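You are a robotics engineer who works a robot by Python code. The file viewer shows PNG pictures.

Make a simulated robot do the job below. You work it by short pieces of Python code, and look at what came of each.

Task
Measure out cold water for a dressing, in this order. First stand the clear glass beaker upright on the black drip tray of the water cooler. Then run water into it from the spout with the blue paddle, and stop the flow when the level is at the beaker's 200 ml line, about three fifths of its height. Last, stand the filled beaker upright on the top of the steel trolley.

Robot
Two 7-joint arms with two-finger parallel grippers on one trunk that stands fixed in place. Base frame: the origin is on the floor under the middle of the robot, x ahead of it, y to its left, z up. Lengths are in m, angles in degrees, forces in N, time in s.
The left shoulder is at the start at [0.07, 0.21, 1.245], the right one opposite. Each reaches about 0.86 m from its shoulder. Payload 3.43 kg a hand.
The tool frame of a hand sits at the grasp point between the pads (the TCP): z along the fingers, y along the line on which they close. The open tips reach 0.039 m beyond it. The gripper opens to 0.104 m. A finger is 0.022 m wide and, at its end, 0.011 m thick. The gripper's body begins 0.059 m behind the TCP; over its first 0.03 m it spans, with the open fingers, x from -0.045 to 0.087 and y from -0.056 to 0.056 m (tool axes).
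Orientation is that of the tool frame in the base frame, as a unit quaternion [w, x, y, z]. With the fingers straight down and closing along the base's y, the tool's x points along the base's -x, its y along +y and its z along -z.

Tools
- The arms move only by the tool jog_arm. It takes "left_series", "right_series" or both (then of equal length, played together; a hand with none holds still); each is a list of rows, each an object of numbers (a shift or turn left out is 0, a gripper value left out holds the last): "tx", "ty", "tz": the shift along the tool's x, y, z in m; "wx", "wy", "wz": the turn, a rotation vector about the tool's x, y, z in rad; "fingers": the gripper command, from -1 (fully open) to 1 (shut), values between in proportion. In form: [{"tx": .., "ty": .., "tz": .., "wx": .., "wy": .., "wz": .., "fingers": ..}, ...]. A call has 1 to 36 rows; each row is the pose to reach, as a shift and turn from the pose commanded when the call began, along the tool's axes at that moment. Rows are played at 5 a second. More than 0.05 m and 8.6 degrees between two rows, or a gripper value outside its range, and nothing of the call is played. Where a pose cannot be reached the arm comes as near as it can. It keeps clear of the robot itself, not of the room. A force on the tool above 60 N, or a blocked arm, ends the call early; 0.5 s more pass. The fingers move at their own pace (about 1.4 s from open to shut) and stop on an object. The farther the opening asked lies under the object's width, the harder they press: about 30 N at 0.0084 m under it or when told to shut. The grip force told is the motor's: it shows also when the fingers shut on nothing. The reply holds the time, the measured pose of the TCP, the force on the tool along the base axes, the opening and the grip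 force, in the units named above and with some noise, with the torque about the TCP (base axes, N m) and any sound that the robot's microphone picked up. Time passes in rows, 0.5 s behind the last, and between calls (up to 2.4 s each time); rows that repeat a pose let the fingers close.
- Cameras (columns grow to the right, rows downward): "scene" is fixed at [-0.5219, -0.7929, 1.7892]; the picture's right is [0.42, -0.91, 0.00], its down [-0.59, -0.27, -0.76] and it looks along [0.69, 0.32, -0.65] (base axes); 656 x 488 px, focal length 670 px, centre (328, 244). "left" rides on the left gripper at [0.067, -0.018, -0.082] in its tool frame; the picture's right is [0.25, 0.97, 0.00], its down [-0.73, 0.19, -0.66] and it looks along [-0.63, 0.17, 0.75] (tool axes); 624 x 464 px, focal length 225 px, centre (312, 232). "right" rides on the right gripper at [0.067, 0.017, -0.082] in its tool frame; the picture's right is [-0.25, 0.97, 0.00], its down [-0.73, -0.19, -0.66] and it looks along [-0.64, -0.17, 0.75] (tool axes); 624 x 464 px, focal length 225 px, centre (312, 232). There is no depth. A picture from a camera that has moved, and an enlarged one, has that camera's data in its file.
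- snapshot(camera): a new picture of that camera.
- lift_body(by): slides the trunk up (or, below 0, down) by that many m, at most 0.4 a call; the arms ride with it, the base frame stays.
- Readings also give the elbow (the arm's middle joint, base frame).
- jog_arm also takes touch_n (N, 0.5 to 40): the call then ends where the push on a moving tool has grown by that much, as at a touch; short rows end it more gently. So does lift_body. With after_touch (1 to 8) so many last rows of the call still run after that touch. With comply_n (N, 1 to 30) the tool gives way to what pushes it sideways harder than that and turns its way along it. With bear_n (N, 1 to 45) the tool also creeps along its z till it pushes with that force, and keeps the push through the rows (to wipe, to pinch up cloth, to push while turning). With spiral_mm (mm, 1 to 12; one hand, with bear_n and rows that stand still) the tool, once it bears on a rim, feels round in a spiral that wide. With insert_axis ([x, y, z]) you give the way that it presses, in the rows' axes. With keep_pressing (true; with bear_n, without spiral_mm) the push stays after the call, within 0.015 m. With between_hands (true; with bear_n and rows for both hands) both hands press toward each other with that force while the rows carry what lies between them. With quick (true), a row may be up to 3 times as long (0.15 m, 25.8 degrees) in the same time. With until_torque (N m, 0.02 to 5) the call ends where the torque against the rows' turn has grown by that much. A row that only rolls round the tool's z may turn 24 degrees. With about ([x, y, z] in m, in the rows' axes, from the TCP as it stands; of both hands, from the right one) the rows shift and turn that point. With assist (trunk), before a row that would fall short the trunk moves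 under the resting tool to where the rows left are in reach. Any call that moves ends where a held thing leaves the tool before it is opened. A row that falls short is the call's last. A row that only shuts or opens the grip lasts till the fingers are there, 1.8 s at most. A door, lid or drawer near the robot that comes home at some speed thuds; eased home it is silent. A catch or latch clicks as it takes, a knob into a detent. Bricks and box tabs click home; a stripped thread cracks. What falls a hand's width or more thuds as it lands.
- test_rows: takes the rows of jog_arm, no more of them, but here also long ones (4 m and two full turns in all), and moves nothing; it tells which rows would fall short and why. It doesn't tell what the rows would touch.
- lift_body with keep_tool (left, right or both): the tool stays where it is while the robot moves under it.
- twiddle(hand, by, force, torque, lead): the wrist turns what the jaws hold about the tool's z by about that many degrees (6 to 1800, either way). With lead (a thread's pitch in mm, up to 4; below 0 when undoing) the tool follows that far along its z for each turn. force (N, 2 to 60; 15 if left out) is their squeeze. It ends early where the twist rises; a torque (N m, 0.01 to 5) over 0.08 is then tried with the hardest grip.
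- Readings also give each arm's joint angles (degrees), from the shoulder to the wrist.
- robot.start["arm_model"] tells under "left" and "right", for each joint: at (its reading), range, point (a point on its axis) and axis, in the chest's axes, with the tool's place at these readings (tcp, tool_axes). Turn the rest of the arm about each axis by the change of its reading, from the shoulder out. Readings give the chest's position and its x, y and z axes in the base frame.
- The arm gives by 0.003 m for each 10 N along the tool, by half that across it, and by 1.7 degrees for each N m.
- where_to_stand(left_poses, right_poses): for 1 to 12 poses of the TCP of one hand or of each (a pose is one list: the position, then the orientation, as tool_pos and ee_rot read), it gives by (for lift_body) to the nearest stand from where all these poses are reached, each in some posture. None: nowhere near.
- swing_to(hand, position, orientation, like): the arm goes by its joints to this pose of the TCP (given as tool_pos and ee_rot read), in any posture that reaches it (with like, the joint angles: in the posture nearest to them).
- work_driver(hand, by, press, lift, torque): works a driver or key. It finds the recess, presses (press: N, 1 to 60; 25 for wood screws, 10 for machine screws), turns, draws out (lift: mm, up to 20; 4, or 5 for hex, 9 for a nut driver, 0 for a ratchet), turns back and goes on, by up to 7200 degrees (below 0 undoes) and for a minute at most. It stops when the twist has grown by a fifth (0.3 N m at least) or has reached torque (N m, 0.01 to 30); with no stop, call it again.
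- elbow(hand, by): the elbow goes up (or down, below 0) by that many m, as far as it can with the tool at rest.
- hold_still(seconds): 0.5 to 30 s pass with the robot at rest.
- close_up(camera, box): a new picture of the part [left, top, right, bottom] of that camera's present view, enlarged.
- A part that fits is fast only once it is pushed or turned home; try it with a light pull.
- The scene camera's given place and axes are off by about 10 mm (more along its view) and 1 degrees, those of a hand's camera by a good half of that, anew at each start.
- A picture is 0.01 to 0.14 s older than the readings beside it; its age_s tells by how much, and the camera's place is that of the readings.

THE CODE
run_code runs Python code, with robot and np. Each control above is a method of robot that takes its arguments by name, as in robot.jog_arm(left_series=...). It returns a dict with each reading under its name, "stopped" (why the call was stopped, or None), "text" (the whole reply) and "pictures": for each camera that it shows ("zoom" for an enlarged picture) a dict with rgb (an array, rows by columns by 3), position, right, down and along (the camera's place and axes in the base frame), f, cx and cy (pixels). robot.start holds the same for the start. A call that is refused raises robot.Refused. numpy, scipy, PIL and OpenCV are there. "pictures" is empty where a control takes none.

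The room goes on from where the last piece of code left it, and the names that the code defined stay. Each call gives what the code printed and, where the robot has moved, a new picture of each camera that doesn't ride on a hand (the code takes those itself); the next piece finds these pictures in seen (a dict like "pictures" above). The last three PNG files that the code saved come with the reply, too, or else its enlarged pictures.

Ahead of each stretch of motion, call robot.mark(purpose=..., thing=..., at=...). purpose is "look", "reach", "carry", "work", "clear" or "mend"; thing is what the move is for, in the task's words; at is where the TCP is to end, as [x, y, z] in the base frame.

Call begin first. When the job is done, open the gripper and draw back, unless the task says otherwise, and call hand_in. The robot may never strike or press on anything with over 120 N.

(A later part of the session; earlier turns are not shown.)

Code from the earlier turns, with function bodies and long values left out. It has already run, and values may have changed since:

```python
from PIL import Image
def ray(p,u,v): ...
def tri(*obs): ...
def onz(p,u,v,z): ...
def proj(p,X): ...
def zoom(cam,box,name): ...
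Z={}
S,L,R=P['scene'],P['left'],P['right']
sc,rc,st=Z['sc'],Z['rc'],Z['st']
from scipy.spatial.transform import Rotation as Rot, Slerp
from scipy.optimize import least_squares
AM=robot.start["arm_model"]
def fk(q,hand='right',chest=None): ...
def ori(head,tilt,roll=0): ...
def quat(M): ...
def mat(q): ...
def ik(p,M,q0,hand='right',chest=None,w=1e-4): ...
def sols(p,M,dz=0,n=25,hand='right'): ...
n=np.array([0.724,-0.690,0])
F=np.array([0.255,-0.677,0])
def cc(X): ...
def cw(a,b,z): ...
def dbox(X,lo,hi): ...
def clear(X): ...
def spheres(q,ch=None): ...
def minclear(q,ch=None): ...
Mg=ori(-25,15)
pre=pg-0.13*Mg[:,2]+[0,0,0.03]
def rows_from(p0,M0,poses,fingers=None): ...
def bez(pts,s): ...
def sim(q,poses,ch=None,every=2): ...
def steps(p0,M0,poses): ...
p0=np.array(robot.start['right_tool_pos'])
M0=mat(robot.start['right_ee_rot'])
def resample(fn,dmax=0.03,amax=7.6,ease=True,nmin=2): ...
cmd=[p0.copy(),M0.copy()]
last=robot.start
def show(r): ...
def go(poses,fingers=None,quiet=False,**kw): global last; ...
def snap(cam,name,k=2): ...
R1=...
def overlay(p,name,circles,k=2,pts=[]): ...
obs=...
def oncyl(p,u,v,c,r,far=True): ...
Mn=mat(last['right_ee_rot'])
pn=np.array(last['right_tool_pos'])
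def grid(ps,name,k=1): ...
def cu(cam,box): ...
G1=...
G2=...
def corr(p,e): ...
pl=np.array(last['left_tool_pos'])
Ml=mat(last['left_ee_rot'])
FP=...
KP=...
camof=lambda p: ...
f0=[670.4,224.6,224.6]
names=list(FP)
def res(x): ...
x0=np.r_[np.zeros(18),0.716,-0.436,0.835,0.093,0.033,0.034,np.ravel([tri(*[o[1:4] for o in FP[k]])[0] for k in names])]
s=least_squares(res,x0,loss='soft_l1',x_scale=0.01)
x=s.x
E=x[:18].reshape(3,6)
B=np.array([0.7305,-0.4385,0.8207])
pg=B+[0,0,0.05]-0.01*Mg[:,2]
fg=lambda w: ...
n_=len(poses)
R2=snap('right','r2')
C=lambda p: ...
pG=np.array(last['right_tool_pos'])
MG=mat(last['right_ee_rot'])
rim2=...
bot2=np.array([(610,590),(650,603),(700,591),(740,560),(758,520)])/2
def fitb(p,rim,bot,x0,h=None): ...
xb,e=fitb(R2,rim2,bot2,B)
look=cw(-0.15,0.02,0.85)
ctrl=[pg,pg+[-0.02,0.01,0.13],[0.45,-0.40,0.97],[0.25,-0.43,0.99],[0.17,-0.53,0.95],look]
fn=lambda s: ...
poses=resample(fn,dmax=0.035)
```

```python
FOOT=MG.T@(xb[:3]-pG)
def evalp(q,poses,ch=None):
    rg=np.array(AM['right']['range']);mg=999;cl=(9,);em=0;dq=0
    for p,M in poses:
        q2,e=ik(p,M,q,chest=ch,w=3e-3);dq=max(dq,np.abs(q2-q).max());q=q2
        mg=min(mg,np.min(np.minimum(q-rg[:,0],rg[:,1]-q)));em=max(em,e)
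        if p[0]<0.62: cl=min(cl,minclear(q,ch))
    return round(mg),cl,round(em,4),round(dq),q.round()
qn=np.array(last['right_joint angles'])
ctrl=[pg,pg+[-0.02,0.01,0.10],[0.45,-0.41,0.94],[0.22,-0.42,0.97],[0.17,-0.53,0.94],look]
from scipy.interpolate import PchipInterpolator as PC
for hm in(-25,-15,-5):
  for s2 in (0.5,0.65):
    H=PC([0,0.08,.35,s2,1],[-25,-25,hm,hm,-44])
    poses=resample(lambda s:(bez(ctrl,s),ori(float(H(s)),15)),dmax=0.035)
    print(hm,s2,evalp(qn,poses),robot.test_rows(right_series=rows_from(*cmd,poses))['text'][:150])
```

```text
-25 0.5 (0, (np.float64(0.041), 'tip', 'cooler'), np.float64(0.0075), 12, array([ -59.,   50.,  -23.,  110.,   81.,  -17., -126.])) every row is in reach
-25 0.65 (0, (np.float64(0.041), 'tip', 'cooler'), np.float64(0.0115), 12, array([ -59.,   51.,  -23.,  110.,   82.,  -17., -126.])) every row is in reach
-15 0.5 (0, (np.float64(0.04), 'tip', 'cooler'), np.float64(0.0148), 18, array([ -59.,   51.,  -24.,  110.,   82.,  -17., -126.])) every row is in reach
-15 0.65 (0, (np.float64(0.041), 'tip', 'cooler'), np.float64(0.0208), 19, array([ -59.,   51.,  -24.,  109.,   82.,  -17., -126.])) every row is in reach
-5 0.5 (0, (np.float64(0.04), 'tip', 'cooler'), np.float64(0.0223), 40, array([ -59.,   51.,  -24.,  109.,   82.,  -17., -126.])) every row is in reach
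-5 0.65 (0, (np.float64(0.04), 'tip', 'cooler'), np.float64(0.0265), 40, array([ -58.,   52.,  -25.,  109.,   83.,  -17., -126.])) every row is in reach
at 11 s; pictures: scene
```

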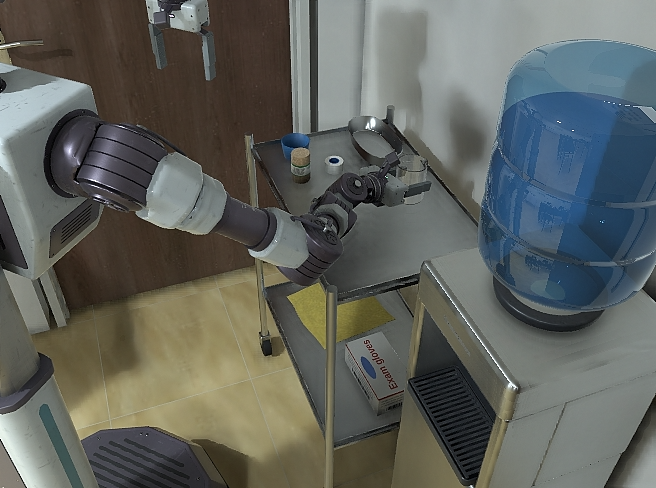

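```python
ctrl=[pg,pg+[-0.02,0.01,0.10],[0.45,-0.40,0.94],[0.22,-0.39,0.97],[0.17,-0.53,0.94],look]
for s2,s3 in ((0.5,0.9),(0.45,0.8)):
    H=PC([0,0.08,s2,s3,1],[-25,-25,-25,-44,-44])
    poses=resample(lambda s:(bez(ctrl,s),ori(float(H(s)),15)),dmax=0.035)
    sim(qn,poses,every=1);print(robot.test_rows(right_series=rows_from(*cmd,poses))['text'])
```

```text
0 [ 0.716 -0.433  0.888] [ 0.88 -0.41 -0.26] [  36.   36.  -51.   65.   27.  -34. -124.] 0.0 [ 0.26 -0.4   1.01] 0.022 body trolley
1 [ 0.697 -0.429  0.908] [ 0.88 -0.41 -0.26] [  33.   40.  -50.   75.   28.  -40. -126.] 0.0 [ 0.24 -0.42  1.02] 0.043 body trolley
2 [ 0.666 -0.425  0.923] [ 0.88 -0.41 -0.26] [  30.   45.  -50.   85.   32.  -45. -128.] 0.0 [ 0.22 -0.44  1.02] 0.056 fore rim
3 [ 0.633 -0.422  0.932] [ 0.88 -0.41 -0.26] [  26.   48.  -51.   94.   38.  -49. -131.] 0.0 [ 0.2  -0.46  1.03] 0.058 fore rim
4 [ 0.599 -0.42   0.938] [ 0.88 -0.41 -0.26] [  22.   51.  -52.  101.   45.  -51. -135.] 0.0 [ 0.18 -0.47  1.03] 0.055 fore rim
5 [ 0.565 -0.418  0.943] [ 0.88 -0.41 -0.26] [  18.   54.  -53.  108.   53.  -52. -140.] 0.0 [ 0.16 -0.48  1.03] 0.056 fore rim
6 [ 0.531 -0.417  0.946] [ 0.88 -0.41 -0.26] [  13.   56.  -53.  114.   61.  -52. -146.] 0.0 [ 0.14 -0.49  1.04] 0.067 fore rim
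7 [ 0.497 -0.417  0.948] [ 0.88 -0.41 -0.26] [   8.   57.  -53.  120.   69.  -50. -153.] 0.0 [ 0.12 -0.5   1.04] 0.067 body rim
8 [ 0.463 -0.418  0.949] [ 0.88 -0.41 -0.26] [   3.   59.  -53.  125.   76.  -47. -158.] 0.0 [ 0.1  -0.5   1.04] 0.065 body rim
9 [ 0.429 -0.42   0.95 ] [ 0.88 -0.41 -0.26] [  -3.   60.  -54.  130.   82.  -43. -162.] 0.0 [ 0.08 -0.51  1.05] 0.056 body rim
10 [ 0.394 -0.424  0.95 ] [ 0.88 -0.41 -0.26] [ -13.   61.  -49.  134.   84.  -38. -163.] 0.0 [ 0.05 -0.51  1.05] 0.062 body rim
11 [ 0.36  -0.429  0.949] [ 0.87 -0.41 -0.26] [ -24.   61.  -43.  137.   84.  -33. -163.] 0.0 [ 0.01 -0.51  1.06] 0.053 tip cooler
12 [ 0.327 -0.436  0.948] [ 0.87 -0.43 -0.26] [ -34.   60.  -38.  139.   84.  -28. -162.] 0.0 [-0.02 -0.51  1.07] 0.058 tip cooler
13 [ 0.294 -0.446  0.945] [ 0.85 -0.46 -0.26] [ -44.   58.  -32.  140.   84.  -23. -161.] 0.0 [-0.05 -0.5   1.08] 0.057 tip rim
14 [ 0.262 -0.458  0.94 ] [ 0.83 -0.5  -0.26] [ -51.   56.  -28.  139.   84.  -19. -159.] 0.0 [-0.08 -0.49  1.09] 0.053 tip rim
15 [ 0.233 -0.474  0.934] [ 0.79 -0.56 -0.26] [ -57.   53.  -24.  138.   84.  -17. -156.] 0.0 [-0.1  -0.48  1.1 ] 0.059 tip rim
16 [ 0.206 -0.493  0.923] [ 0.75 -0.61 -0.26] [ -61.   50.  -21.  134.   84.  -16. -151.] 0.0 [-0.12 -0.48  1.11] 0.076 tip rim
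17 [ 0.185 -0.515  0.908] [ 0.71 -0.65 -0.26] [ -63.   49.  -19.  129.   84.  -17. -145.] 0.0 [-0.13 -0.47  1.11] 0.1 tip rim
18 [ 0.17  -0.537  0.887] [ 0.69 -0.67 -0.26] [ -63.   50.  -19.  121.   83.  -17. -137.] 0.0 [-0.13 -0.47  1.11] 0.117 tip cooler
19 [ 0.162 -0.553  0.864] [ 0.69 -0.67 -0.26] [ -62.   50.  -19.  114.   80.  -16. -130.] 0.0 [-0.13 -0.47  1.11] 0.111 tip cooler
20 [ 0.16  -0.559  0.85 ] [ 0.69 -0.67 -0.26] [ -60.   49.  -20.  110.   79.  -16. -127.] 0.0 [-0.12 -0.47  1.1 ] 0.109 tip cooler
every row is in reach
0 [ 0.716 -0.433  0.888] [ 0.88 -0.41 -0.26] [  36.   36.  -51.   65.   27.  -34. -124.] 0.0 [ 0.26 -0.4   1.01] 0.022 body trolley
1 [ 0.697 -0.429  0.908] [ 0.88 -0.41 -0.26] [  33.   40.  -50.   75.   28.  -40. -126.] 0.0 [ 0.24 -0.42  1.02] 0.043 body trolley
2 [ 0.666 -0.425  0.923] [ 0.88 -0.41 -0.26] [  30.   45.  -50.   85.   32.  -45. -128.] 0.0 [ 0.22 -0.44  1.02] 0.056 fore rim
3 [ 0.633 -0.422  0.932] [ 0.88 -0.41 -0.26] [  26.   48.  -51.   94.   38.  -49. -131.] 0.0 [ 0.2  -0.46  1.03] 0.058 fore rim
4 [ 0.599 -0.42   0.938] [ 0.88 -0.41 -0.26] [  22.   51.  -52.  101.   45.  -51. -135.] 0.0 [ 0.18 -0.47  1.03] 0.055 fore rim
5 [ 0.565 -0.418  0.943] [ 0.88 -0.41 -0.26] [  18.   54.  -53.  108.   53.  -52. -140.] 0.0 [ 0.16 -0.48  1.03] 0.056 fore rim
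6 [ 0.531 -0.417  0.946] [ 0.88 -0.41 -0.26] [  13.   56.  -53.  114.   61.  -52. -146.] 0.0 [ 0.14 -0.49  1.04] 0.067 fore rim
7 [ 0.497 -0.417  0.948] [ 0.88 -0.41 -0.26] [   8.   57.  -53.  120.   69.  -50. -153.] 0.0 [ 0.12 -0.5   1.04] 0.067 body rim
8 [ 0.463 -0.418  0.949] [ 0.88 -0.41 -0.26] [   3.   59.  -53.  125.   76.  -47. -158.] 0.0 [ 0.1  -0.5   1.04] 0.065 body rim
9 [ 0.429 -0.42   0.95 ] [ 0.88 -0.41 -0.26] [  -3.   60.  -54.  130.   82.  -43. -162.] 0.0 [ 0.08 -0.51  1.05] 0.056 body rim
10 [ 0.394 -0.424  0.95 ] [ 0.87 -0.41 -0.26] [ -13.   60.  -48.  134.   84.  -38. -164.] 0.0 [ 0.05 -0.51  1.05] 0.062 body rim
11 [ 0.36  -0.429  0.949] [ 0.86 -0.43 -0.26] [ -24.   58.  -41.  137.   84.  -34. -166.] 0.0 [ 0.01 -0.5   1.05] 0.054 tip cooler
12 [ 0.327 -0.436  0.948] [ 0.84 -0.47 -0.26] [ -33.   55.  -34.  140.   84.  -29. -168.] 0.0 [-0.03 -0.49  1.05] 0.06 tip cooler
13 [ 0.294 -0.446  0.945] [ 0.81 -0.52 -0.26] [ -41.   51.  -29.  141.   84.  -25. -168.] 0.0 [-0.06 -0.48  1.05] 0.057 tip rim
14 [ 0.262 -0.458  0.94 ] [ 0.77 -0.58 -0.26] [ -48.   48.  -25.  141.   84.  -22. -167.] 0.0 [-0.09 -0.46  1.06] 0.053 tip rim
15 [ 0.233 -0.474  0.934] [ 0.73 -0.63 -0.26] [ -53.   45.  -22.  139.   84.  -20. -164.] 0.0 [-0.12 -0.45  1.07] 0.06 tip rim
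16 [ 0.206 -0.493  0.923] [ 0.7  -0.67 -0.26] [ -58.   45.  -19.  136.   84.  -19. -157.] 0.0 [-0.13 -0.46  1.08] 0.078 tip rim
17 [ 0.185 -0.515  0.908] [ 0.69 -0.67 -0.26] [ -62.   48.  -19.  129.   84.  -18. -146.] 0.0 [-0.13 -0.47  1.1 ] 0.1 tip rim
18 [ 0.17  -0.537  0.887] [ 0.69 -0.67 -0.26] [ -63.   49.  -18.  121.   82.  -17. -137.] 0.0 [-0.13 -0.47  1.11] 0.117 tip cooler
19 [ 0.162 -0.553  0.864] [ 0.69 -0.67 -0.26] [ -62.   49.  -19.  114.   80.  -16. -130.] 0.0 [-0.13 -0.47  1.11] 0.111 tip cooler
20 [ 0.16  -0.559  0.85 ] [ 0.69 -0.67 -0.26] [ -60.   49.  -19.  110.   78.  -16. -127.] 0.0 [-0.13 -0.47  1.1 ] 0.109 tip cooler
every row is in reach
at 11 s; pictures: scene
```

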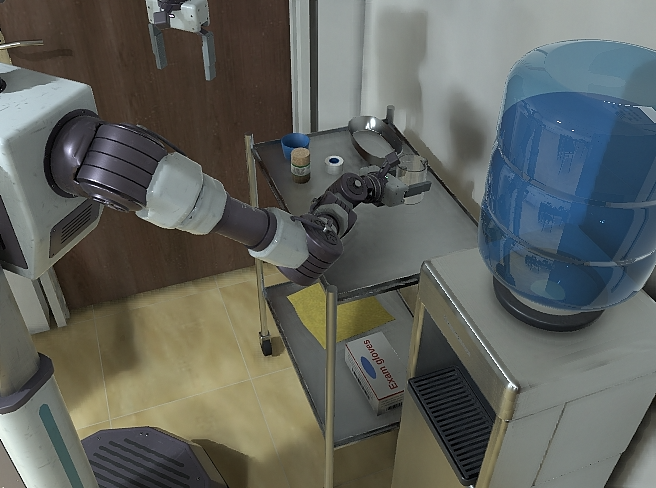

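```python
H=PC([0,0.08,0.5,0.9,1],[-25,-25,-25,-44,-44])
poses=resample(lambda s:(bez(ctrl,s),ori(float(H(s)),15)),dmax=0.032)
robot.mark(purpose="carry",thing="clear glass beaker",at=look.tolist())
r=go(poses)
R3=snap('right','r3')
Z['a3']=zoom('right',[150,0,450,223],'a3')
```

```text
t 13.2
stopped stopped in row 7 (right hand): the held thing left the tool; the commanded pose is now the measured one
right_tool_pos [0.5582, -0.4176, 0.9434]
right_ee_rot [0.132, 0.775, -0.169, 0.595]
right_force [-0.1, 0.0, -0.4]
right_wrist_torque [0.01, 0.03, 0.02]
right_grip_width 0.0592
right_grasp_force 0.1
right_joint angles [18.1, 54.9, -54.6, 110.0, 56.2, -52.5, -142.5]
right_elbow [0.1539, -0.484, 1.0367]
chest position [0.0043, -0.002, 1.2446]
a3 (464, 624, 3) 467.2 337.0 482.6
at 13 s; pictures: scene, r3.png, a3.png
```

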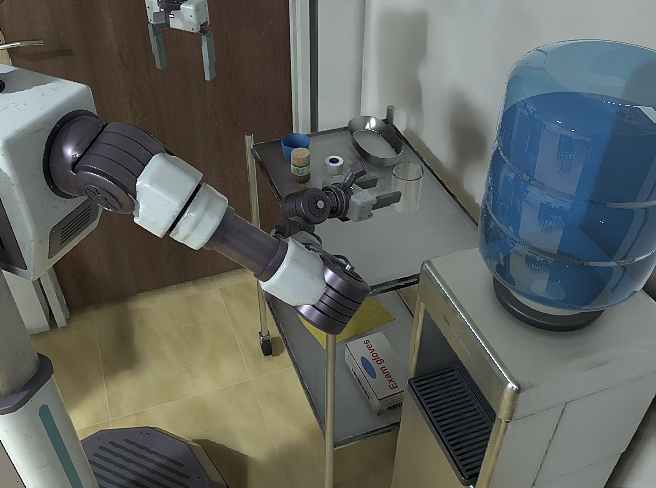

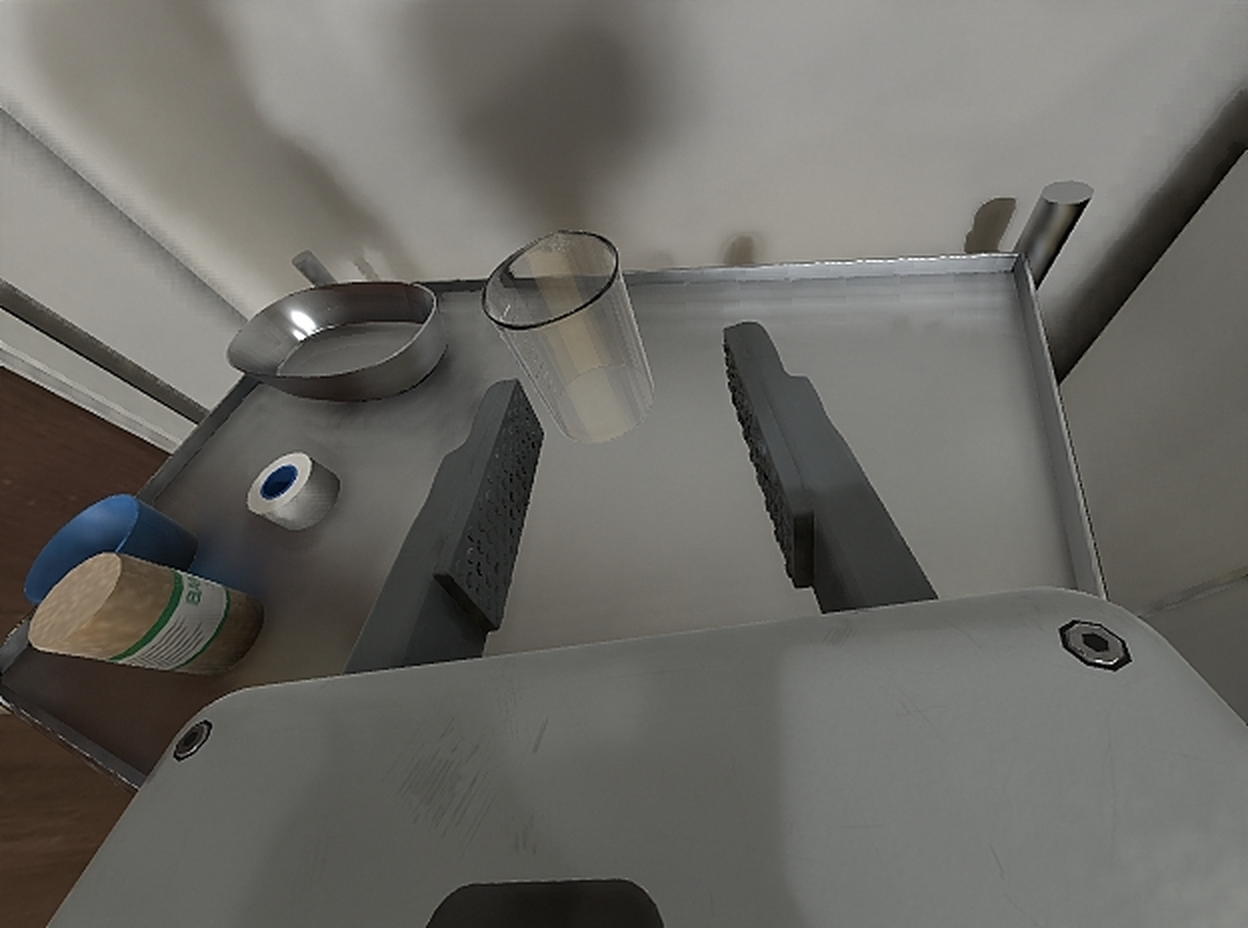

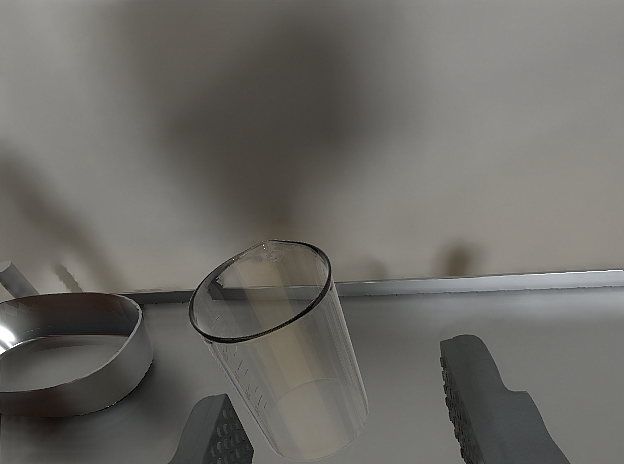

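```python
print(last['text'])
Z['rb3']=zoom("right",[205,105,370,228],"rb3")
Z['sb3']=zoom("scene",[350,145,460,227],"sb3")
Z['lb3']=zoom("left",[0,100,130,197],"lb3")
for k in('rb3','sb3'): overlay(Z[k],k,[])
```

```text
t: 13.2
left_tool_pos: [0.5014, -0.0164, 1.1905]
left_ee_rot: [-0.001, 0.001, 1.0, 0.0]
left_force: [0.4, 0.5, -0.3]
left_wrist_torque: [0.0, -0.03, -0.02]
left_grip_width: 0.1041
left_grasp_force: 0.1
left_joint angles: [143.4, -6.0, -135.8, 88.1, -37.9, 54.5, -172.2]
left_elbow: [0.2944, 0.1517, 1.5165]
right_tool_pos: [0.5582, -0.4176, 0.9434]
right_ee_rot: [0.132, 0.775, -0.169, 0.595]
right_force: [-0.1, 0.0, -0.4]
right_wrist_torque: [0.01, 0.03, 0.02]
right_grip_width: 0.0592
right_grasp_force: 0.1
right_joint angles: [18.1, 54.9, -54.6, 110.0, 56.2, -52.5, -142.5]
right_elbow: [0.1539, -0.484, 1.0367]
right joints allow a turn about the tool's z of: [360.0, -30.0]
trunk travel left (down, up): [-0.739, 0.201]
chest position: [0.0043, -0.002, 1.2446]
chest axes: [[1.0, 0.0001, -0.0027], [-0.0001, 1.0, 0.0019], [0.0027, -0.0019, 1.0]]
stopped in row 7 (right hand): the held thing left the tool; the commanded pose is now the measured one
rb3 (464, 624, 3) 847.3 404.4 479.1
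sb3 (488, 656, 3) 3989.6 -130.2 589.2
lb3 (464, 624, 3) 1074.4 1492.5 631.4
at 13 s; pictures: lb3.png, rb3.png, sb3.png
```

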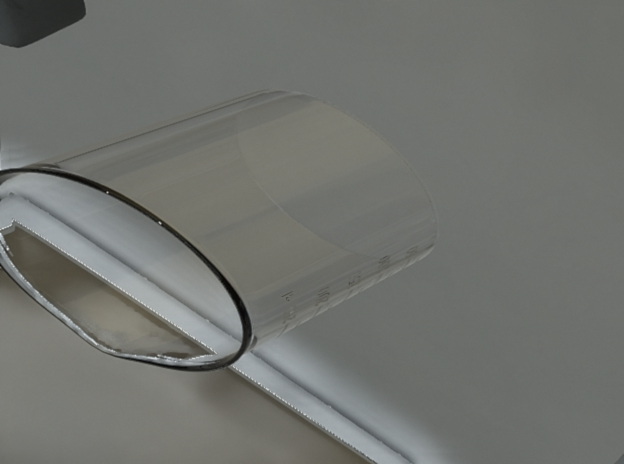

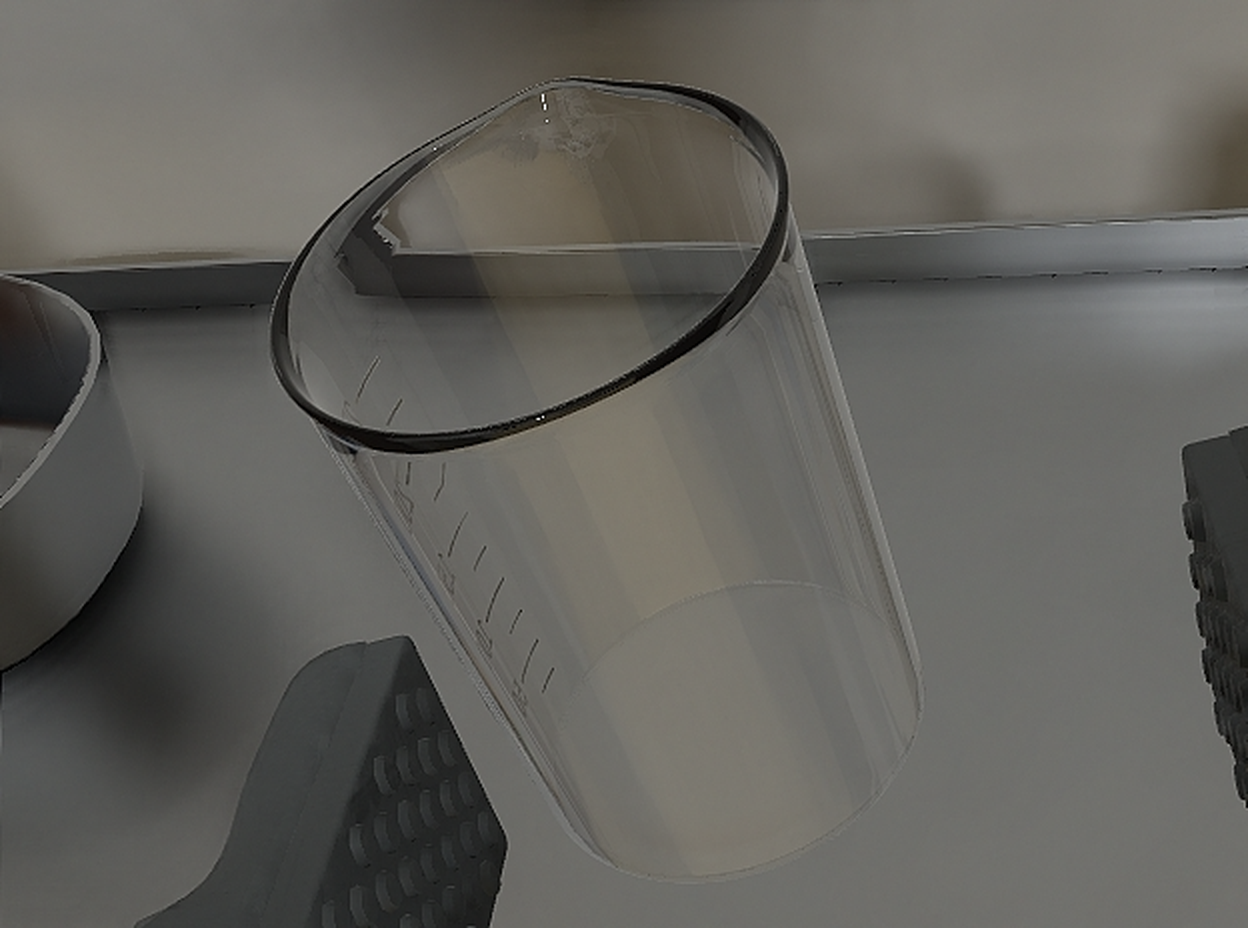

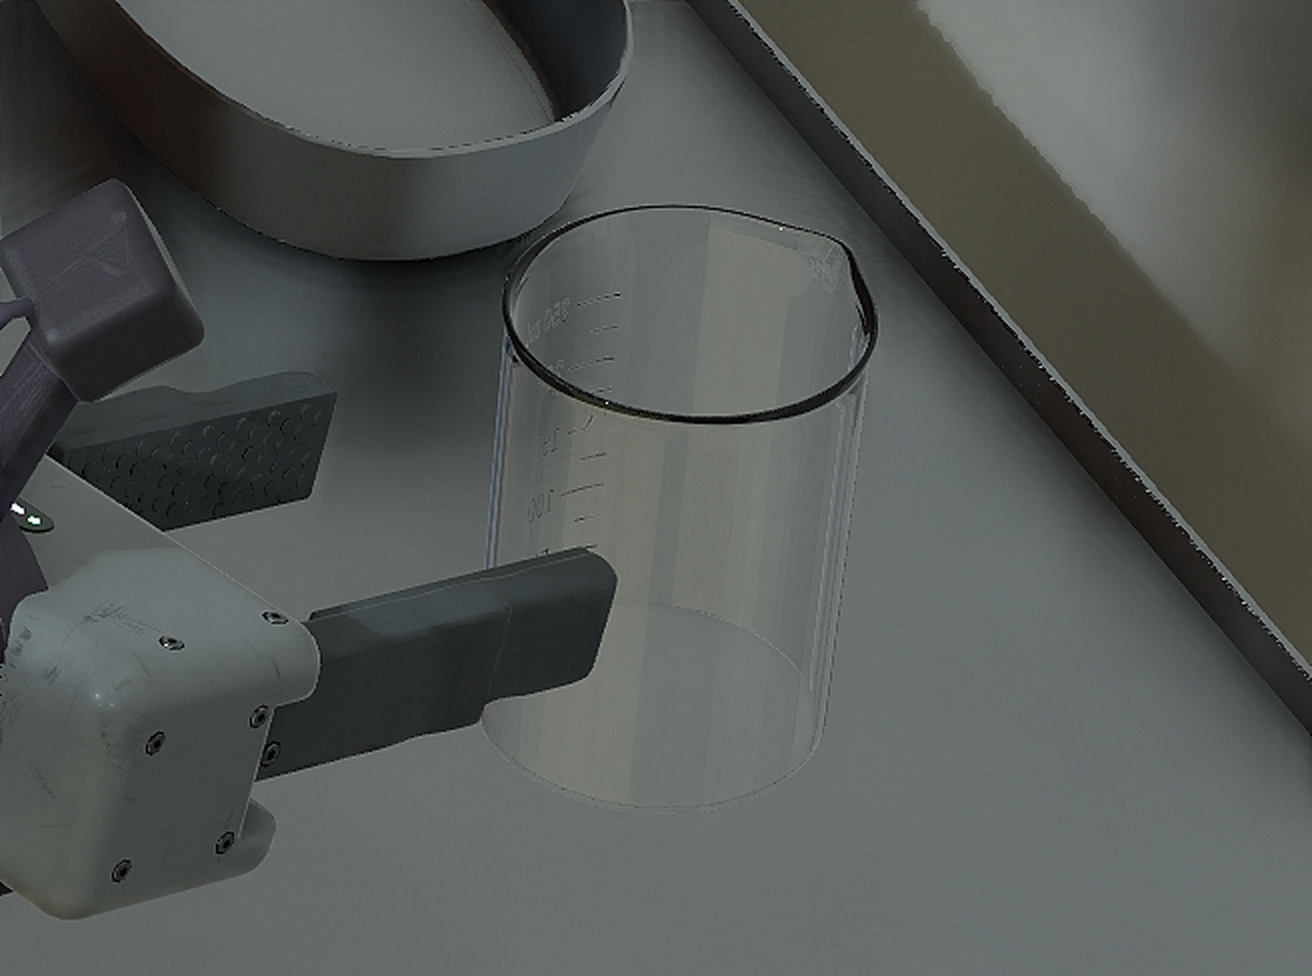

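```python
rim3=np.array([(278,330),(298,265),(350,203),(420,150),(700,92),(755,122),(783,190),(760,270),(700,335),(630,378),(540,417),(430,443),(350,433),(297,392)])/2
bot3=np.array([(575,830),(620,868),(690,883),(770,868),(850,822),(905,765),(924,700)])/2
x3,e=fitb(Z['rb3'],rim3,bot3,B);print(x3,e)
x1,e=fitb(Z['rb1'],obs[0][2],obs[1][2],B);print(x1,e)
print('scene shift',onz(C(Z['sb3']),690/2,313/2,0.912)-onz(C(Z['sb1']),629/2,280/2,0.912))
print('grip before: axis in tool at x=0',MG.T@(xb[:3]+[0,0,0.052]-pG))
```

```text
[ 0.5277 -0.4136  1.03    0.0007] 3.7254778663016463e-05
[ 0.7362 -0.4405  0.8147  0.0952] 0.0006798754365676118
scene shift [-0.034  -0.0001  0.    ]
grip before: axis in tool at x=0 [-0.0001  0.0019  0.0144]
at 13 s; pictures: none, as the robot has not moved
```

```python
x3,e=fitb(Z['rb3'],rim3,bot3,np.array([0.70,-0.44,0.816]),h=0.095);print(x3,e)
print(cmd)
```

```text
[ 0.702  -0.4399  0.8143  0.095 ] 0.0010512048059838006
[array([ 0.5582, -0.4176,  0.9434]), array([[ 0.2353, -0.4188,  0.8771],
       [-0.1048, -0.9081, -0.4055],
       [ 0.9663,  0.0035, -0.2576]])]
at 13 s; pictures: none, as the robot has not moved
```

```python
B=np.array([0.6988,-0.4392,0.817]);Mg2=ori(-15,15)
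pg2=B+[0,0,0.055];pa=cmd[0].copy()
poses=resample(lambda s:(bez([pa,pg2-0.09*Mg2[:,2],pg2],s),ori(np.interp(s,[0,.55,1],[-24.8,-15,-15]),15)),dmax=0.018,amax=3)
sim(np.array(last['right_joint angles']),poses)
for p,M in poses: print((M.T@(B+[0,0,p[2]-B[2]]-p)).round(3),end=' ')
robot.mark(purpose="mend",thing="clear glass beaker",at=pg2.tolist())
n_=len(poses)
r=go(poses+[poses[-1]]*4,[-1]*(n_+1)+[1]*3)
R4=snap('right','r4')
```

```text
0 [ 0.564 -0.418  0.939] [ 0.88 -0.39 -0.26] [  18.   55.  -54.  108.   52.  -51. -138.] 0.0 [ 0.16 -0.49  1.04] 0.053 fore rim
2 [ 0.589 -0.419  0.92 ] [ 0.91 -0.33 -0.26] [  20.   55.  -54.  101.   41.  -45. -129.] 0.0 [ 0.16 -0.49  1.04] 0.039 fore rim
4 [ 0.618 -0.422  0.903] [ 0.93 -0.27 -0.26] [  23.   53.  -54.   93.   32.  -38. -122.] 0.0 [ 0.18 -0.48  1.04] 0.032 fore rim
6 [ 0.648 -0.427  0.889] [ 0.93 -0.25 -0.26] [  26.   50.  -54.   84.   27.  -32. -120.] 0.0 [ 0.2  -0.47  1.03] 0.024 body trolley
8 [ 0.679 -0.434  0.878] [ 0.93 -0.25 -0.26] [  30.   46.  -54.   74.   23.  -27. -118.] 0.0 [ 0.22 -0.45  1.03] 0.013 body trolley
10 [ 0.699 -0.439  0.872] [ 0.93 -0.25 -0.26] [  33.   43.  -54.   67.   21.  -24. -117.] 0.0 [ 0.24 -0.43  1.02] 0.007 body trolley
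[ 0.034 -0.035  0.128] [ 0.032 -0.027  0.118] [ 0.028 -0.019  0.106] [ 0.025 -0.012  0.093] [ 0.021 -0.006  0.08 ] [ 0.018 -0.003  0.065] [ 0.014 -0.002  0.051] [ 0.01  -0.001  0.036] [ 0.005 -0.     0.02 ] [ 0.002 -0.     0.007] [0. 0. 0.] t 17.1
stopped None
right_tool_pos [0.6992, -0.4388, 0.8727]
right_ee_rot [0.081, 0.788, -0.105, 0.602]
right_force [0.0, 0.9, 1.0]
right_wrist_torque [-0.07, -0.08, 0.01]
right_grip_width 0.0684
right_grasp_force 29.6
right_joint angles [33.0, 43.4, -53.3, 68.9, 21.1, -25.1, -118.0]
right_elbow [0.2343, -0.4343, 1.0234]
chest position [0.0047, -0.0017, 1.2445]
at 17 s; pictures: scene, r4.png
```

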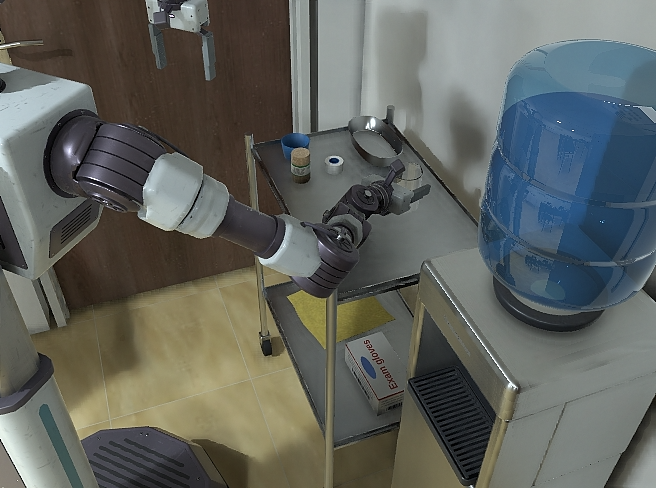

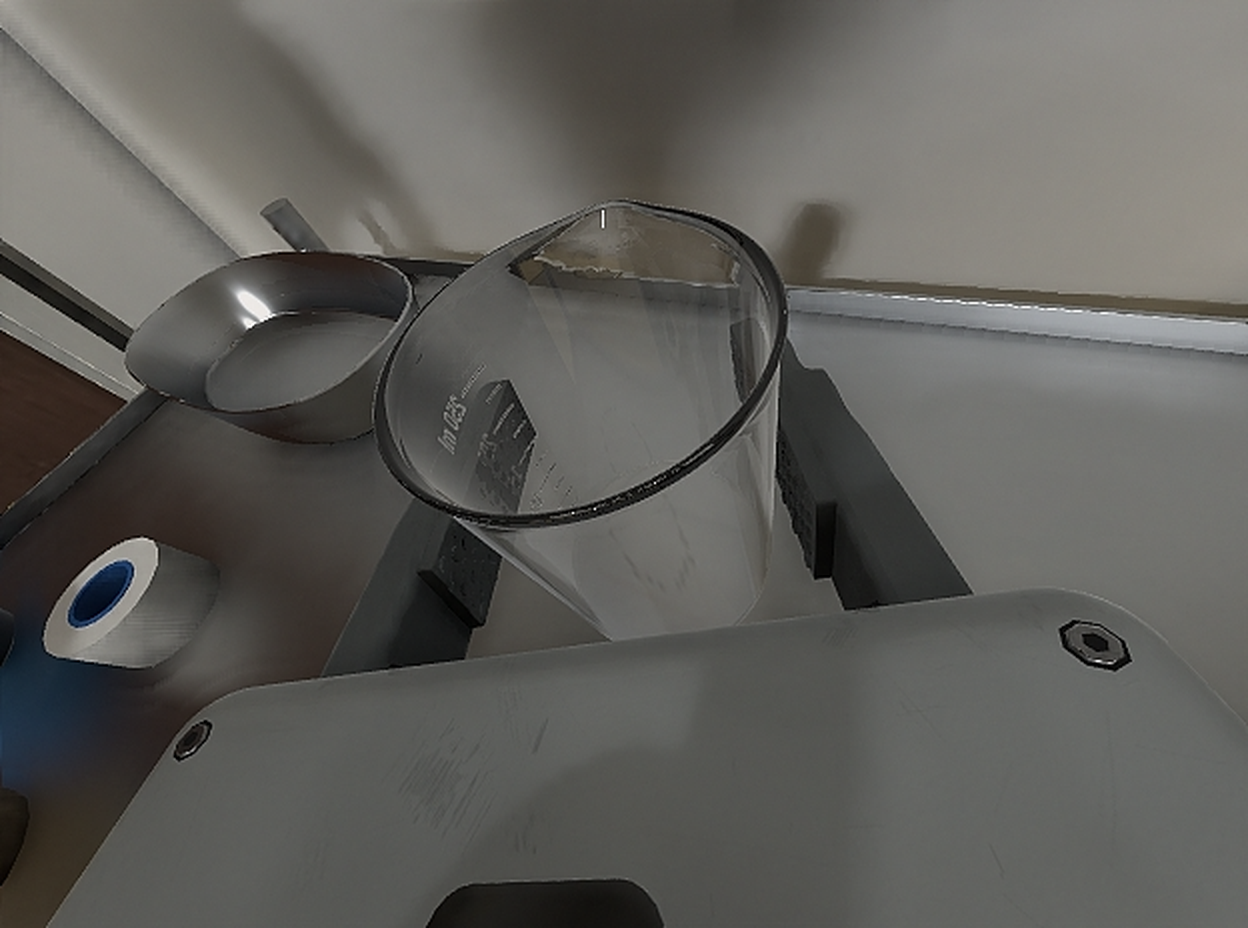

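```python
pG=np.array(last['right_tool_pos']);MG=mat(last['right_ee_rot'])
robot.mark(purpose="carry",thing="clear glass beaker",at=(pg2+[0,0,0.015]).tolist())
r=go([(pg2+[0,0,z],Mg2) for z in (0.003,0.009,0.015)],1)
R5=snap('right','r5')
import cv2
def cmp(a,b,name):
    ga=cv2.cvtColor(a['rgb'],cv2.COLOR_RGB2GRAY);gb=cv2.cvtColor(b['rgb'],cv2.COLOR_RGB2GRAY)
    Image.fromarray(np.dstack([ga,gb,gb])).resize((1248,928),Image.LANCZOS).save(name+'.png')
cmp(R4,R5,'c45')
```

```text
t 18.2
stopped None
right_tool_pos [0.7002, -0.4383, 0.8855]
right_ee_rot [0.08, 0.789, -0.105, 0.601]
right_force [0.1, -1.0, -1.4]
right_wrist_torque [0.01, 0.0, -0.01]
right_grip_width 0.0684
right_grasp_force 30.2
right_joint angles [33.3, 44.9, -52.8, 72.0, 19.9, -27.3, -117.9]
right_elbow [0.2329, -0.4407, 1.0305]
chest position [0.0052, -0.0021, 1.2444]
at 18 s; pictures: scene, r5.png, c45.png
```

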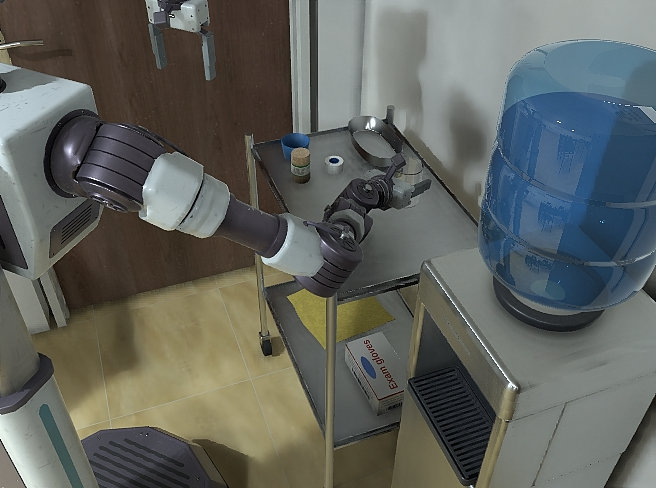

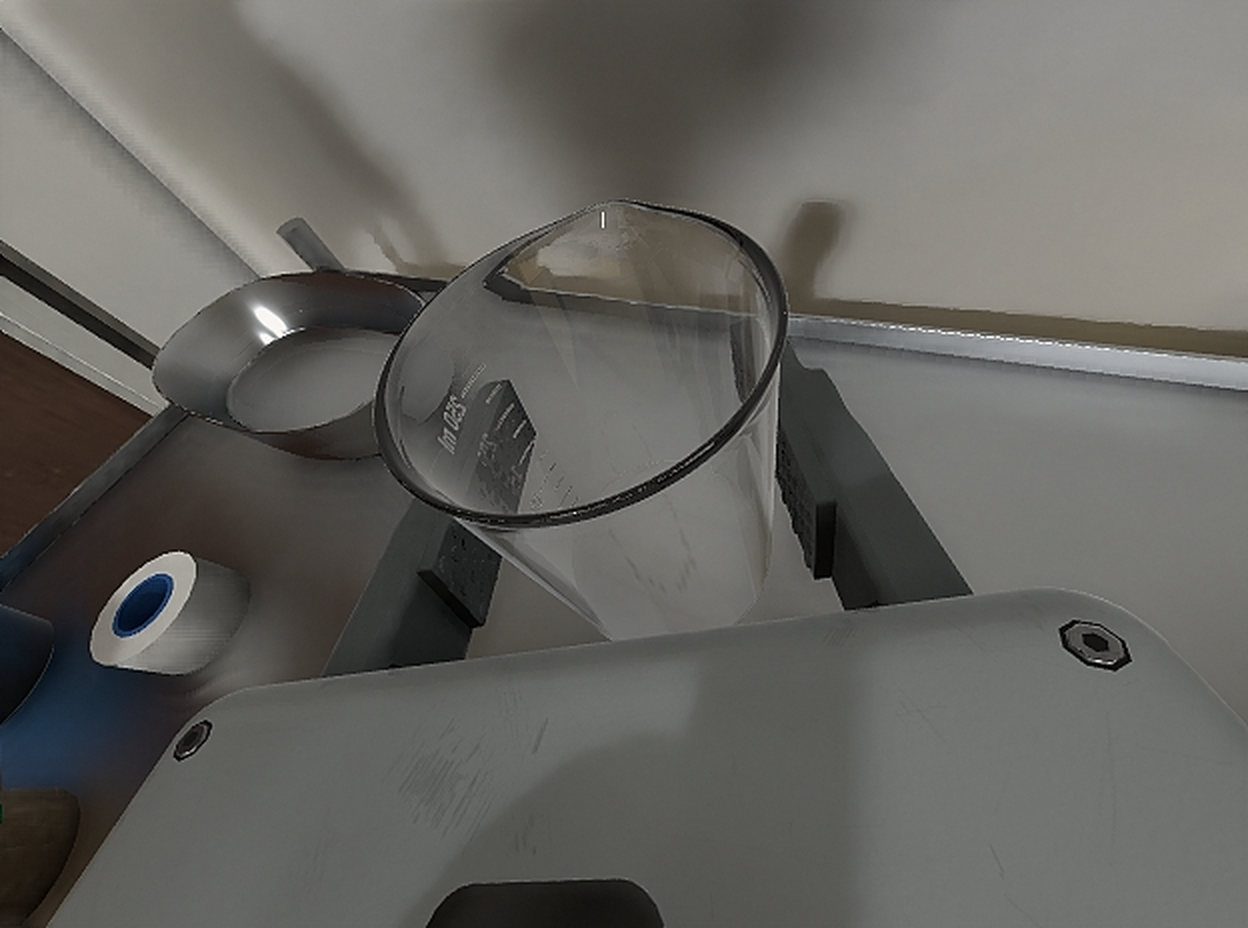

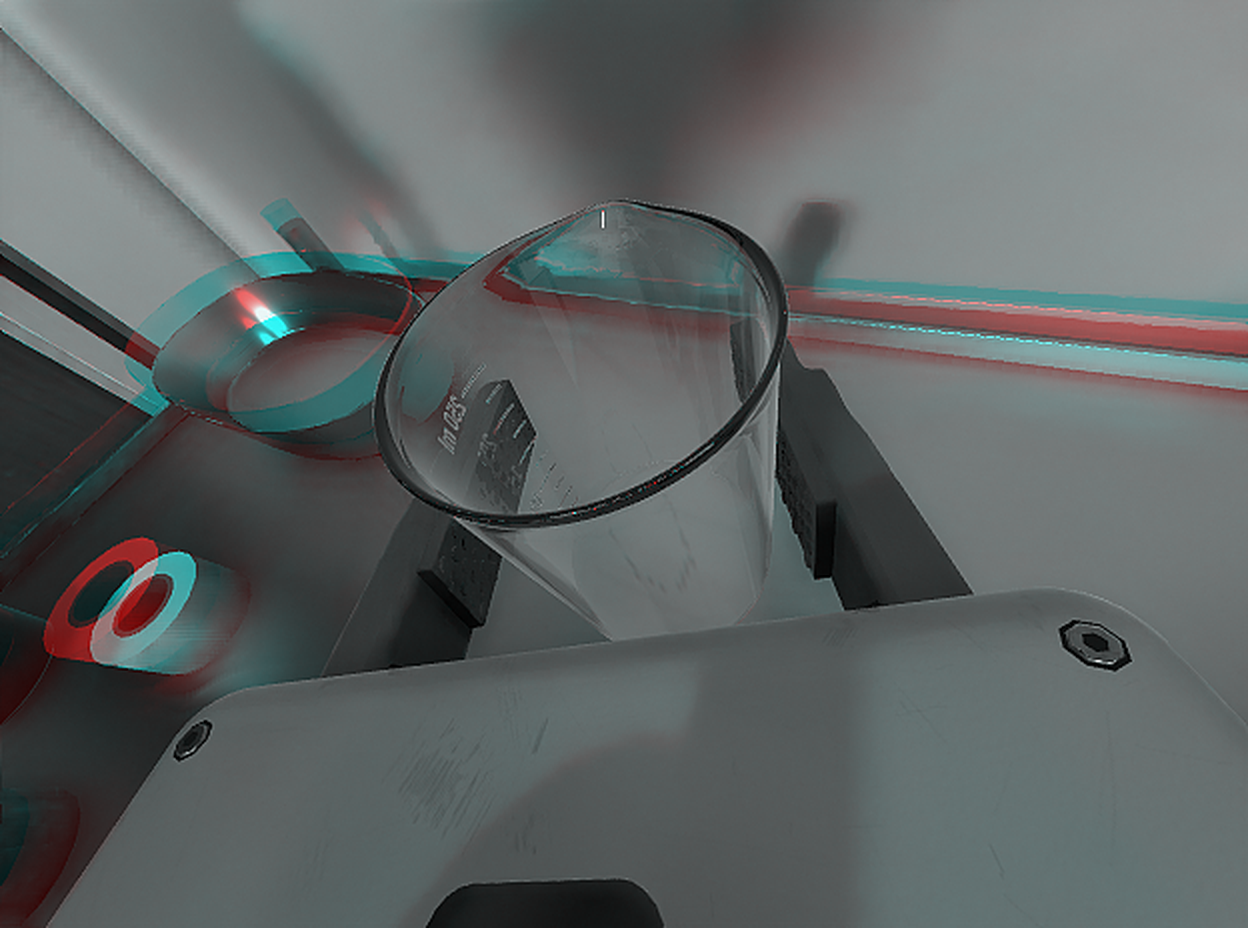

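```python
rim4=np.array([(381,420),(398,350),(445,285),(500,245),(700,213),(755,250),(783,315),(760,390),(710,450),(640,492),(570,516),(510,521),(440,503),(398,466)])/2
pc=C(R4)
s=least_squares(lambda x:[np.linalg.norm(onz(pc,u,v,x[2]+0.095)[:2]-x[:2])-0.0356 for u,v in rim4],B,x_scale=.01)
FOOT=MG.T@(s.x-pG);print(s.x,FOOT,s.x-pG)
pa=cmd[0].copy()
ctrl=[pa,pa+[-0.03,0.01,0.075],[0.45,-0.40,0.94],[0.22,-0.39,0.97],[0.17,-0.53,0.94],look]
H=PC([0,0.3,0.5,0.9,1],[-15,-23,-25,-44,-44])
poses=resample(lambda s:(bez(ctrl,s),ori(float(H(s)),15)),dmax=0.024)
t=robot.test_rows(right_series=rows_from(*cmd,poses))['text'];print(len(poses),t,evalp(np.array(last['right_joint angles']),poses))
if 'every row' in t:
    robot.mark(purpose="carry",thing="clear glass beaker",at=look.tolist())
    r=go(poses,1)
    R6=snap('right','r6')
    Z['a6']=zoom('right',[130,0,450,238],'a6')
```

```text
[ 0.6999 -0.4384  0.8173] [-0.0533 -0.0006  0.0151] [ 0.0007  0.0004 -0.0554]
29 every row is in reach (0, (np.float64(0.051), 'fore', 'rim'), np.float64(0.0), 8, array([ -60.,   49.,  -20.,  110.,   79.,  -16., -127.]))
t 25.2
stopped None
right_tool_pos [0.161, -0.5585, 0.8487]
right_ee_rot [0.228, 0.736, -0.298, 0.563]
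right_force [0.0, 0.2, -1.6]
right_wrist_torque [-0.02, -0.02, 0.06]
right_grip_width 0.0684
right_grasp_force 29.6
right_joint angles [-63.1, 40.3, -7.3, 111.9, 66.8, -12.2, -130.2]
right_elbow [-0.1579, -0.438, 1.0918]
chest position [0.0025, -0.0041, 1.2443]
a6 (464, 624, 3) 437.9 354.9 452.3
at 25 s; pictures: scene, r6.png, a6.png
```

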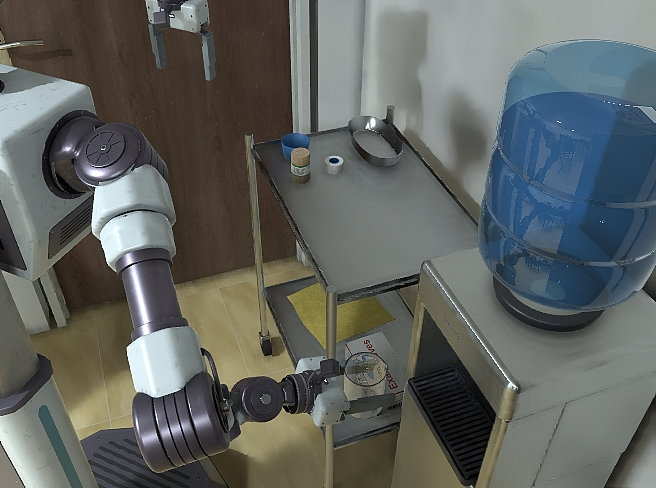

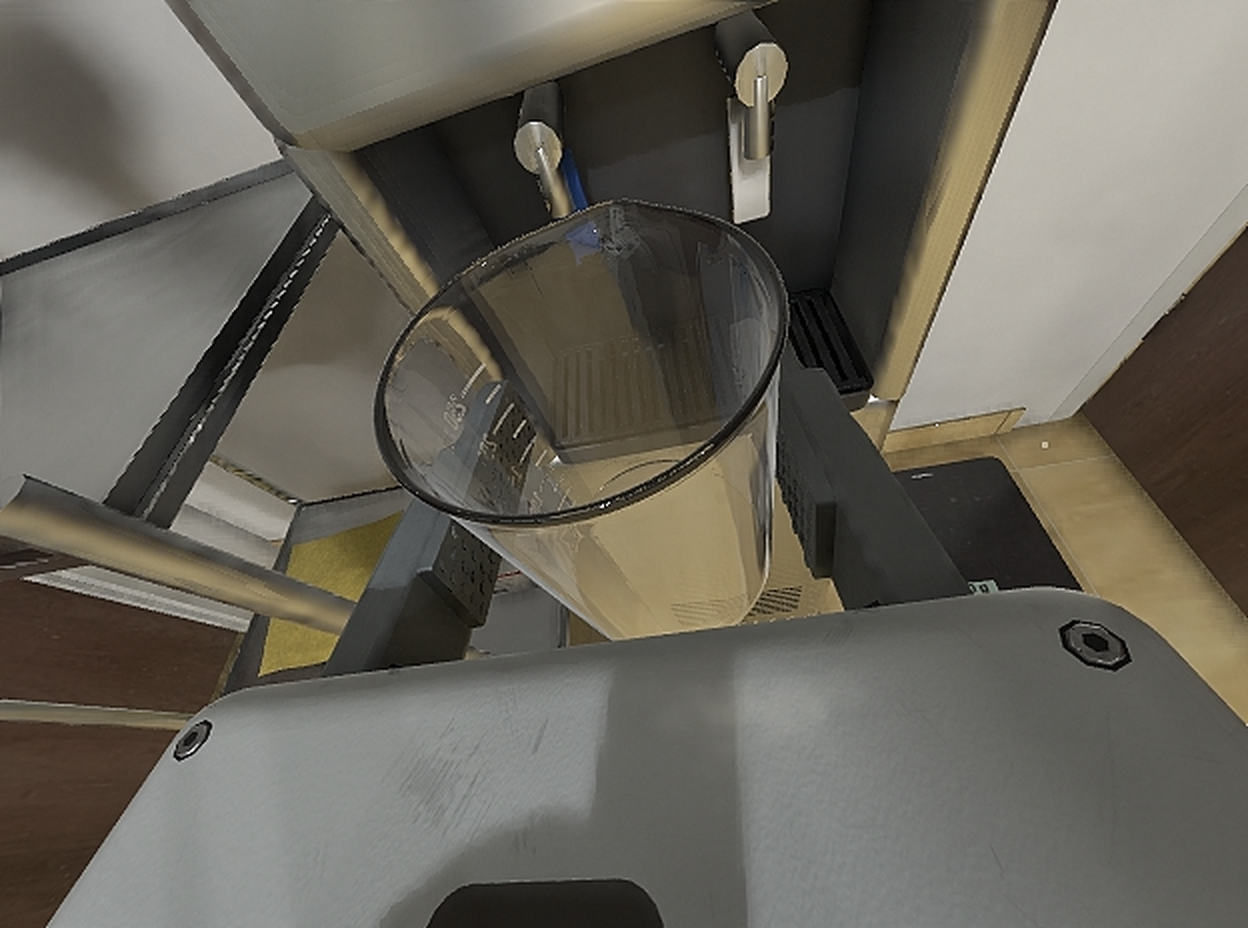

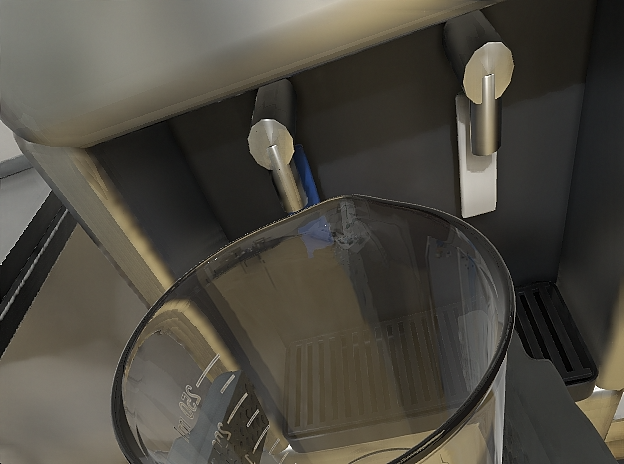

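```python
Z['s6l']=cu('right',[220,30,350,140]);Z['s6r']=cu('right',[310,0,450,120]);Z['t6']=cu('right',[350,125,470,215]);Z['t6l']=cu('right',[240,150,360,240])
grid([Z['s6l'],Z['s6r'],Z['t6l'],Z['t6']],'g6')
Z['tray_s']=zoom('scene',[395,350,525,488],'tray_s');overlay(Z['tray_s'],'tray_s',[])
print('tray back left',cc(onz(C(sc),282,249,0.672)),'back right',cc(onz(C(R6),829/2,288/2,0.672)),'front right',cc(onz(C(R6),872/2,388/2,0.672)))
def ona(p,u,v,a):
    o,d=ray(p,u,v);return o+d*(a-(o-F)@n)/(d@n)
for a in(0.04,0.06,0.08,0.10):
    print(a,[cc(ona(C(R6),u/2,v/2,a)).round(3)[1:] for u,v in((538,147),(762,75),(561,213),(757,154),(752,220))])
print(cc(C(R6)['position']))
```

```text
tray_s (488, 656, 3) 2370.6 -138.8 -374.8
tray back left [0.1054 0.1127 0.672 ] back right [ 0.1014 -0.1246  0.672 ] front right [-0.0093 -0.1183  0.672 ]
0.04 [array([0.051, 0.851]), array([-0.056,  0.85 ]), array([0.052, 0.819]), array([-0.054,  0.818]), array([-0.051,  0.784])]
0.06 [array([0.055, 0.845]), array([-0.061,  0.843]), array([0.056, 0.809]), array([-0.058,  0.809]), array([-0.055,  0.772])]
0.08 [array([0.059, 0.838]), array([-0.066,  0.836]), array([0.059, 0.8  ]), array([-0.063,  0.799]), array([-0.059,  0.76 ])]
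0.1 [array([0.062, 0.831]), array([-0.07 ,  0.829]), array([0.063, 0.791]), array([-0.067,  0.79 ]), array([-0.063,  0.748])]
[-0.2136  0.0037  0.9361]
at 25 s; pictures: g6.png, tray_s.png
```

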